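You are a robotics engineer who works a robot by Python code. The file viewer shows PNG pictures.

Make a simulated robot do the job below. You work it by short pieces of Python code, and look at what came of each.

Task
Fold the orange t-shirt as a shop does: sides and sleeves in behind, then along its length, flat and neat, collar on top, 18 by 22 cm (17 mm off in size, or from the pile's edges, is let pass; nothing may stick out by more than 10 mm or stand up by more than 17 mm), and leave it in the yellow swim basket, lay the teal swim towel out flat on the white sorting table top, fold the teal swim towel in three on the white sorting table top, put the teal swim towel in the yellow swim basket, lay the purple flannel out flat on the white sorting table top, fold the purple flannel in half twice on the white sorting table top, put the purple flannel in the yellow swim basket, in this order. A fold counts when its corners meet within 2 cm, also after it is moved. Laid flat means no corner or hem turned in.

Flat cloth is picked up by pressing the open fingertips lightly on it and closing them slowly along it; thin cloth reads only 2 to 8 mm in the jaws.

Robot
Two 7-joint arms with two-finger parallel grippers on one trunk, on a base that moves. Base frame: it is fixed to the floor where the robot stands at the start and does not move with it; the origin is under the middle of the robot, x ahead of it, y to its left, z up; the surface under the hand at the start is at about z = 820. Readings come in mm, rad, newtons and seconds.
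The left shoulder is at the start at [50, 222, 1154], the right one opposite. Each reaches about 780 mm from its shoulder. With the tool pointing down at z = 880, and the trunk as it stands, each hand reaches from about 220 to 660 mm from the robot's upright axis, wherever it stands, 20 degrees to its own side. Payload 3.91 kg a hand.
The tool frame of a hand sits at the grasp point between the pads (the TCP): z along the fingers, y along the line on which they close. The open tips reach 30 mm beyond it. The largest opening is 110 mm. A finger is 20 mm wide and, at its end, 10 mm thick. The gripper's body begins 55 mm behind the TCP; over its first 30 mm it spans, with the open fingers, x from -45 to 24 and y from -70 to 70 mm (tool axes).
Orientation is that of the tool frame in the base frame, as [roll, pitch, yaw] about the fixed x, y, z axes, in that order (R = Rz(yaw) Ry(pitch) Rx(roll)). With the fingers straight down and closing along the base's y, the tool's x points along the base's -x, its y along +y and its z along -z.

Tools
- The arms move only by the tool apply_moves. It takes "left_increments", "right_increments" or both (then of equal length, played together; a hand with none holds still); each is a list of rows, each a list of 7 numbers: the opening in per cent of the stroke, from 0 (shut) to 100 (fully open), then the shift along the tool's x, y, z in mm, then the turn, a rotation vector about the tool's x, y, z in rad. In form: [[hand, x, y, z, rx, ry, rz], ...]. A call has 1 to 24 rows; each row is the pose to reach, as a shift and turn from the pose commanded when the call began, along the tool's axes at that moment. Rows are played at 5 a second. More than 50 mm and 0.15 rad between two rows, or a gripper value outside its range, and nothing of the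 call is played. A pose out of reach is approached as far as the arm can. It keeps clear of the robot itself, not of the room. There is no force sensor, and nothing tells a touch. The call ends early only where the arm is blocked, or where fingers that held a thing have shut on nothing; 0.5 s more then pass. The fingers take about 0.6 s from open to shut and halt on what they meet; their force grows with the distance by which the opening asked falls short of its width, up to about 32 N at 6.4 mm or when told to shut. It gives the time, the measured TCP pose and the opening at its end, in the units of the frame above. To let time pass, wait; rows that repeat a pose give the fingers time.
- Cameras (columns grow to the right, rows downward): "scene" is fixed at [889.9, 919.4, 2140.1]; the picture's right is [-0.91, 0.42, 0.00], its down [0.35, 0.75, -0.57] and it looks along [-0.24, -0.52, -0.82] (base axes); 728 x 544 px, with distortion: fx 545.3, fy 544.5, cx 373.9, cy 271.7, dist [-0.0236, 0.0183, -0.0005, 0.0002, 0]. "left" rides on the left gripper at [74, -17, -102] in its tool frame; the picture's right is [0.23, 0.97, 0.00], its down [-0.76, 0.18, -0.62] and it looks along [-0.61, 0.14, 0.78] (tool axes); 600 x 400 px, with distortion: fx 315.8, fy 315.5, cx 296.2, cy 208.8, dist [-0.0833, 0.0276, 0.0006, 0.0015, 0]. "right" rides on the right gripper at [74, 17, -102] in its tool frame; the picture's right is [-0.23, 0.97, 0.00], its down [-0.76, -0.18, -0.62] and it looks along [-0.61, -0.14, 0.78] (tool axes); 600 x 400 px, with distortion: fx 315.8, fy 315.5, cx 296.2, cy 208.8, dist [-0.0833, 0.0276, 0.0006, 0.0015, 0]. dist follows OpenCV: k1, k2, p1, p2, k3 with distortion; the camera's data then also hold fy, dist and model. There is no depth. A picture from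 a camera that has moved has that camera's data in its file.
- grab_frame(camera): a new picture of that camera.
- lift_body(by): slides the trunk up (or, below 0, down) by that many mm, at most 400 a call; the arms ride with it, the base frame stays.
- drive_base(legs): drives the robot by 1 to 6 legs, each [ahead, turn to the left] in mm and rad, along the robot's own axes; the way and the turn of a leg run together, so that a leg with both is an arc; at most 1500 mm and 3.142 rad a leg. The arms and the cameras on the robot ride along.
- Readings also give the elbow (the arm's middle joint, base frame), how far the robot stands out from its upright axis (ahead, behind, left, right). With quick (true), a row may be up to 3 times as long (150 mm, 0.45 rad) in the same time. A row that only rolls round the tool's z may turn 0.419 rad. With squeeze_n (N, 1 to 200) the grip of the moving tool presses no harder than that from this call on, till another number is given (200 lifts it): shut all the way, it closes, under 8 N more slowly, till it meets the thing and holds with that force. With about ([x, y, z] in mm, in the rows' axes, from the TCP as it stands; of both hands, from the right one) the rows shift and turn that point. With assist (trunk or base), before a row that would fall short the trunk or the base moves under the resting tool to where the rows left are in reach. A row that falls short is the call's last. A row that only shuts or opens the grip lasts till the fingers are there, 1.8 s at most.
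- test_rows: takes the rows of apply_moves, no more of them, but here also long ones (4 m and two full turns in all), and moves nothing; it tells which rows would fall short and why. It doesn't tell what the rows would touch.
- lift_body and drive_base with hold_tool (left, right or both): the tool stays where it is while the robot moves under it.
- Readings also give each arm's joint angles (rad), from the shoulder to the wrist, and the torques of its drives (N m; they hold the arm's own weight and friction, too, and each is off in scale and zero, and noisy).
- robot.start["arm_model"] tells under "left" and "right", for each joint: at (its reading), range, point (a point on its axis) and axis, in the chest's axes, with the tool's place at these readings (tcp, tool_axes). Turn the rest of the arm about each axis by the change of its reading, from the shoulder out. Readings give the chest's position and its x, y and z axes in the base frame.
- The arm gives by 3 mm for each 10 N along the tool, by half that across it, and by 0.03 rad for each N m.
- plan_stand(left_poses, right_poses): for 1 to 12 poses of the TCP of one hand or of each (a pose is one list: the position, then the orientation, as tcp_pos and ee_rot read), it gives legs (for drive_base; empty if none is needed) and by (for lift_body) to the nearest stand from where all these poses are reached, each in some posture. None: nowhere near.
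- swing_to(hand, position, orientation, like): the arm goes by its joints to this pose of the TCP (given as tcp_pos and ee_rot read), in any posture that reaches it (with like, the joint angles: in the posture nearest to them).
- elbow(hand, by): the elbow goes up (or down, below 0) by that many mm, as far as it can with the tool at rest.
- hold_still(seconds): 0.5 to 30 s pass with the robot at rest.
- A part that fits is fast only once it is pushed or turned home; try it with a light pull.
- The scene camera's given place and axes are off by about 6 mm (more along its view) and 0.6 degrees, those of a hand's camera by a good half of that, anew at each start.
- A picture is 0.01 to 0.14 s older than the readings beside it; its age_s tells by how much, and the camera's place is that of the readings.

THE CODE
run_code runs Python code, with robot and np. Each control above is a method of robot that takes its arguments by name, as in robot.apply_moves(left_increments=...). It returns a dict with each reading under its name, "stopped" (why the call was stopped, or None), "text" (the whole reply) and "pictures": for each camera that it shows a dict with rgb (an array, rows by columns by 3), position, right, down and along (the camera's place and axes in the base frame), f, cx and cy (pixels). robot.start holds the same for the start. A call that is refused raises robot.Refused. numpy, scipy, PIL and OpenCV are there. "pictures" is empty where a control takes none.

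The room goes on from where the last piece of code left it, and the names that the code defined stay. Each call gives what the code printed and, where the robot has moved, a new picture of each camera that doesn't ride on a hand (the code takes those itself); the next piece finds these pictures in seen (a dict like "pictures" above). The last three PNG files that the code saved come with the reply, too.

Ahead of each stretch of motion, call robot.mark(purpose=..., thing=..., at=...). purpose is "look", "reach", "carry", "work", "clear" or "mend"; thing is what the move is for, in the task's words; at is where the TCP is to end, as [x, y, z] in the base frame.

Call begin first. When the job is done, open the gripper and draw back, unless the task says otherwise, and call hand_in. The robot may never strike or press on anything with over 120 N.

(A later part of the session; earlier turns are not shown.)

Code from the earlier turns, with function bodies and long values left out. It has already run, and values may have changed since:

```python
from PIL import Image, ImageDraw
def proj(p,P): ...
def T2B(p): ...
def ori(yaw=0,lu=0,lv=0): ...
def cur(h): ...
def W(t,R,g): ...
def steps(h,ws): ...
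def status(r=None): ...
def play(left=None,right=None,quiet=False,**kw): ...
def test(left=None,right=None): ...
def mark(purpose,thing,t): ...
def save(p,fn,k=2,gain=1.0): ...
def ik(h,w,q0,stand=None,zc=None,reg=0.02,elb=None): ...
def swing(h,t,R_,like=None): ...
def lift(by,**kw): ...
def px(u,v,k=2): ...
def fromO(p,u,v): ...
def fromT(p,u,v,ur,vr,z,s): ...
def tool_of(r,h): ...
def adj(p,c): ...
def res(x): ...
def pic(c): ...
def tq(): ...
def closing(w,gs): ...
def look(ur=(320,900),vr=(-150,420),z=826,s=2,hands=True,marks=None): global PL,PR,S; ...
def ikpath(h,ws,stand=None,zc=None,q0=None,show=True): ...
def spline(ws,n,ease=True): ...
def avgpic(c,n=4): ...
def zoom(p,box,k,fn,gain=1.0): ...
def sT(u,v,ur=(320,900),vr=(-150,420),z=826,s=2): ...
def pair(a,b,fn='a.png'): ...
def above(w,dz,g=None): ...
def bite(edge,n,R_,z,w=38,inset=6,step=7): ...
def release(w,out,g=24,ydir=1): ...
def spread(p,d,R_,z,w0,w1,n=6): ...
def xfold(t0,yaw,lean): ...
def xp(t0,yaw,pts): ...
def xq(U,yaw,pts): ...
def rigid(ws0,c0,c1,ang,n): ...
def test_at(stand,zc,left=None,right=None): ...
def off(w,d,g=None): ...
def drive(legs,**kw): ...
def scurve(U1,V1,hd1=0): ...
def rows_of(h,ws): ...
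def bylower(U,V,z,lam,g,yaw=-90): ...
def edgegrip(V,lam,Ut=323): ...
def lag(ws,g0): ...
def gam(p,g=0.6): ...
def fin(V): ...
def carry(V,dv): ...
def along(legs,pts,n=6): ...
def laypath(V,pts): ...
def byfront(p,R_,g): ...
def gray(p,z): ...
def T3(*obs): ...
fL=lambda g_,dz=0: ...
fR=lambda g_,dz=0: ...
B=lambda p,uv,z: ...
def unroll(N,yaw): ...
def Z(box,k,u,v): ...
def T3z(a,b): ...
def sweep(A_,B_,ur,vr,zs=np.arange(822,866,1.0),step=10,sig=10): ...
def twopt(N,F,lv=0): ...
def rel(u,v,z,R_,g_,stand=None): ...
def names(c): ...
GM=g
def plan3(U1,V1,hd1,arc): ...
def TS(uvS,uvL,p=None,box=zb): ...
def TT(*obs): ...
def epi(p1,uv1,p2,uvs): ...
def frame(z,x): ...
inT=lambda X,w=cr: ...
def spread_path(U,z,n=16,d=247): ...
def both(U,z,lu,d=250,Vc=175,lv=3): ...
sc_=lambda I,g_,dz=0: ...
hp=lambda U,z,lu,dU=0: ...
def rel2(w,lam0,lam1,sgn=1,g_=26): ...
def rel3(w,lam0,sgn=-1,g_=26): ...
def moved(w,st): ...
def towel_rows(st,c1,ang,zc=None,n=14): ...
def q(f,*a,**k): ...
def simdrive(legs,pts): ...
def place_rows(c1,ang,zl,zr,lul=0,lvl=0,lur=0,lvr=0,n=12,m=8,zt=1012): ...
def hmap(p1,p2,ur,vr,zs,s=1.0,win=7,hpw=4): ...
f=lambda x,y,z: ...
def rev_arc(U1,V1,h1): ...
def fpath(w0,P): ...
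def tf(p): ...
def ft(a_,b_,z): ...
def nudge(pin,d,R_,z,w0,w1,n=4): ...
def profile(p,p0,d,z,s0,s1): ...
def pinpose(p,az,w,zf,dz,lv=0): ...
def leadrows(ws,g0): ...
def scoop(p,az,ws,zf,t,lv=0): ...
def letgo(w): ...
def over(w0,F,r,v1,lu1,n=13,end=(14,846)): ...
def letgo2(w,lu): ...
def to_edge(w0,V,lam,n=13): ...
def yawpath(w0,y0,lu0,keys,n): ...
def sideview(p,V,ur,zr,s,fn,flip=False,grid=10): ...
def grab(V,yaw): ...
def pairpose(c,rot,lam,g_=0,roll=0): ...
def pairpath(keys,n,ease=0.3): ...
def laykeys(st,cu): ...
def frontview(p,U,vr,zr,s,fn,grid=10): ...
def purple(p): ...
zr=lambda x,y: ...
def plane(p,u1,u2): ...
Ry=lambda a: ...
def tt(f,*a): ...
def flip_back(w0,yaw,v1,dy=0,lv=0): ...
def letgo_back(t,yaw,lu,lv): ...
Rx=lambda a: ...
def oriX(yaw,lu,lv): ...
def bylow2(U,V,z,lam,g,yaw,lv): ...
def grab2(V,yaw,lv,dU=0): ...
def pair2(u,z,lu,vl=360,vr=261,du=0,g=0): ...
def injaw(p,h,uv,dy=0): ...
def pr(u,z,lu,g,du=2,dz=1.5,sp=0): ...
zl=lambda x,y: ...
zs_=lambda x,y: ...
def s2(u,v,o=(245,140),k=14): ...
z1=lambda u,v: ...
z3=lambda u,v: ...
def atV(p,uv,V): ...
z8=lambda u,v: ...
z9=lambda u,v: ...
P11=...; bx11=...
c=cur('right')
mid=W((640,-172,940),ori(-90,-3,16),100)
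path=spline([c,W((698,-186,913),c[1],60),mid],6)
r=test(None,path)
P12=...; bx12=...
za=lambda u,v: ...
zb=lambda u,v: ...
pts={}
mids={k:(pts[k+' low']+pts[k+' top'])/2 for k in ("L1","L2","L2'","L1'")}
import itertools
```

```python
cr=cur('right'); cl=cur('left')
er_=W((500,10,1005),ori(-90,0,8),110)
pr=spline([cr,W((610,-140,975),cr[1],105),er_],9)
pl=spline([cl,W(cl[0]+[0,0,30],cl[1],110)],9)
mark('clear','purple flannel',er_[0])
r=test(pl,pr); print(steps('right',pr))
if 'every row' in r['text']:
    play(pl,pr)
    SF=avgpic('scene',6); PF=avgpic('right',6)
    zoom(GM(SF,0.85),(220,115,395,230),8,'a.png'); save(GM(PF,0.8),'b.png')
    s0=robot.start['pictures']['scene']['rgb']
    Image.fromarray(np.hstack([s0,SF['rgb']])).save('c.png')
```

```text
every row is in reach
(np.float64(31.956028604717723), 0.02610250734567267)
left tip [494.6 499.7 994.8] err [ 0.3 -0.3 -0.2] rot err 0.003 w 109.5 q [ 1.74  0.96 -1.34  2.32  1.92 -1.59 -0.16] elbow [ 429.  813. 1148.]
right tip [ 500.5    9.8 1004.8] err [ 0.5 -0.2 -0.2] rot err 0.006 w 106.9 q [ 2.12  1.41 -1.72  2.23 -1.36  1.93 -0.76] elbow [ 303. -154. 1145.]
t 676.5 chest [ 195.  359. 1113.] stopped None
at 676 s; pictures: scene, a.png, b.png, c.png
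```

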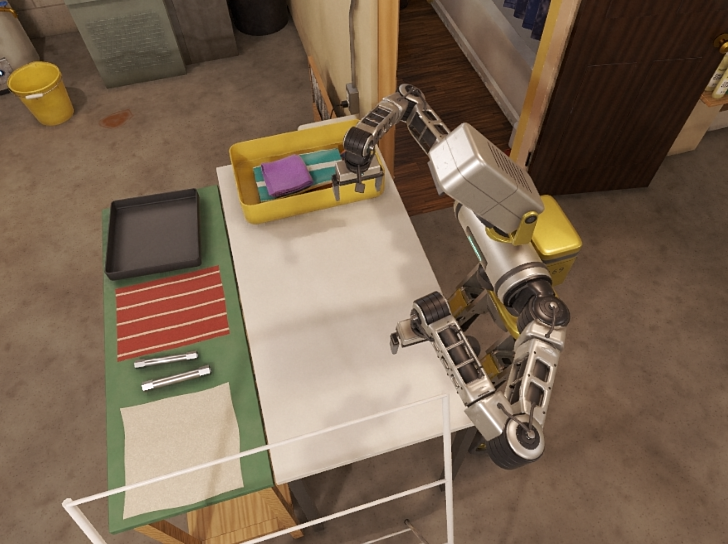

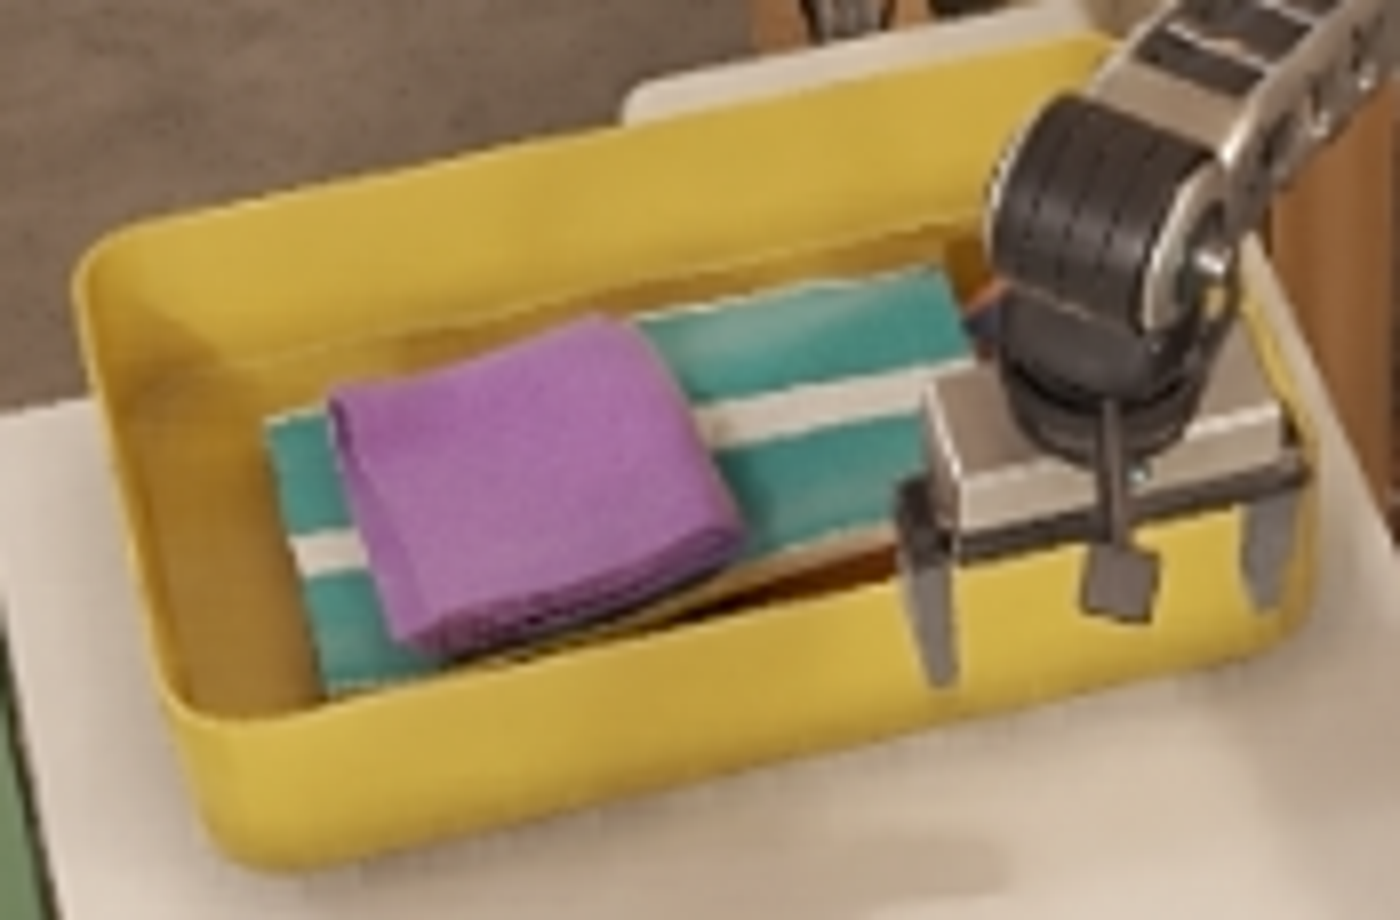

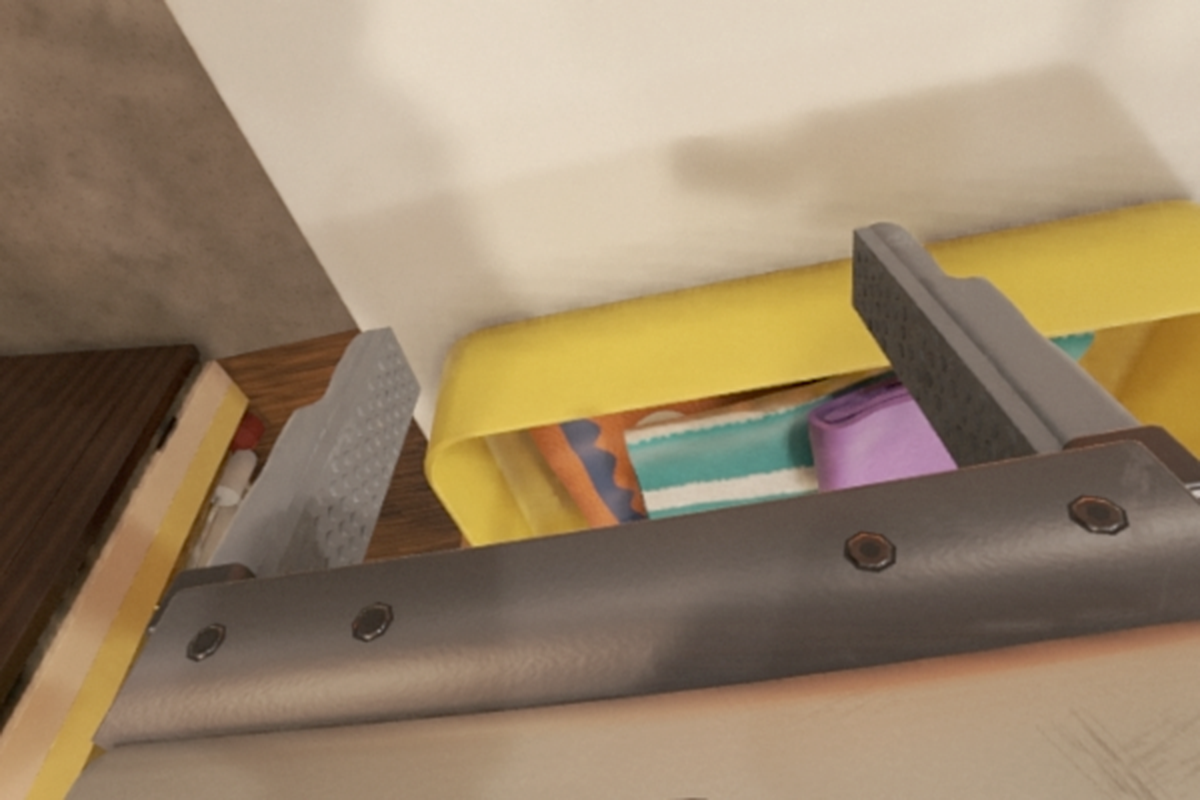

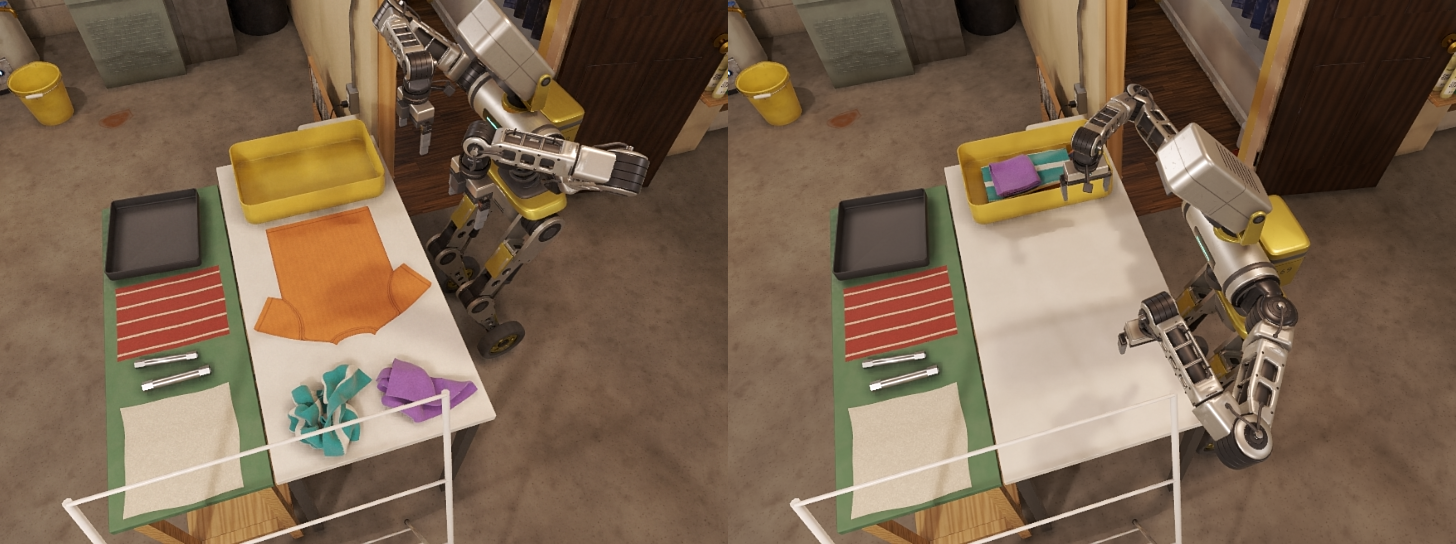

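Request:
hand_in()

```text
Handed in.
```

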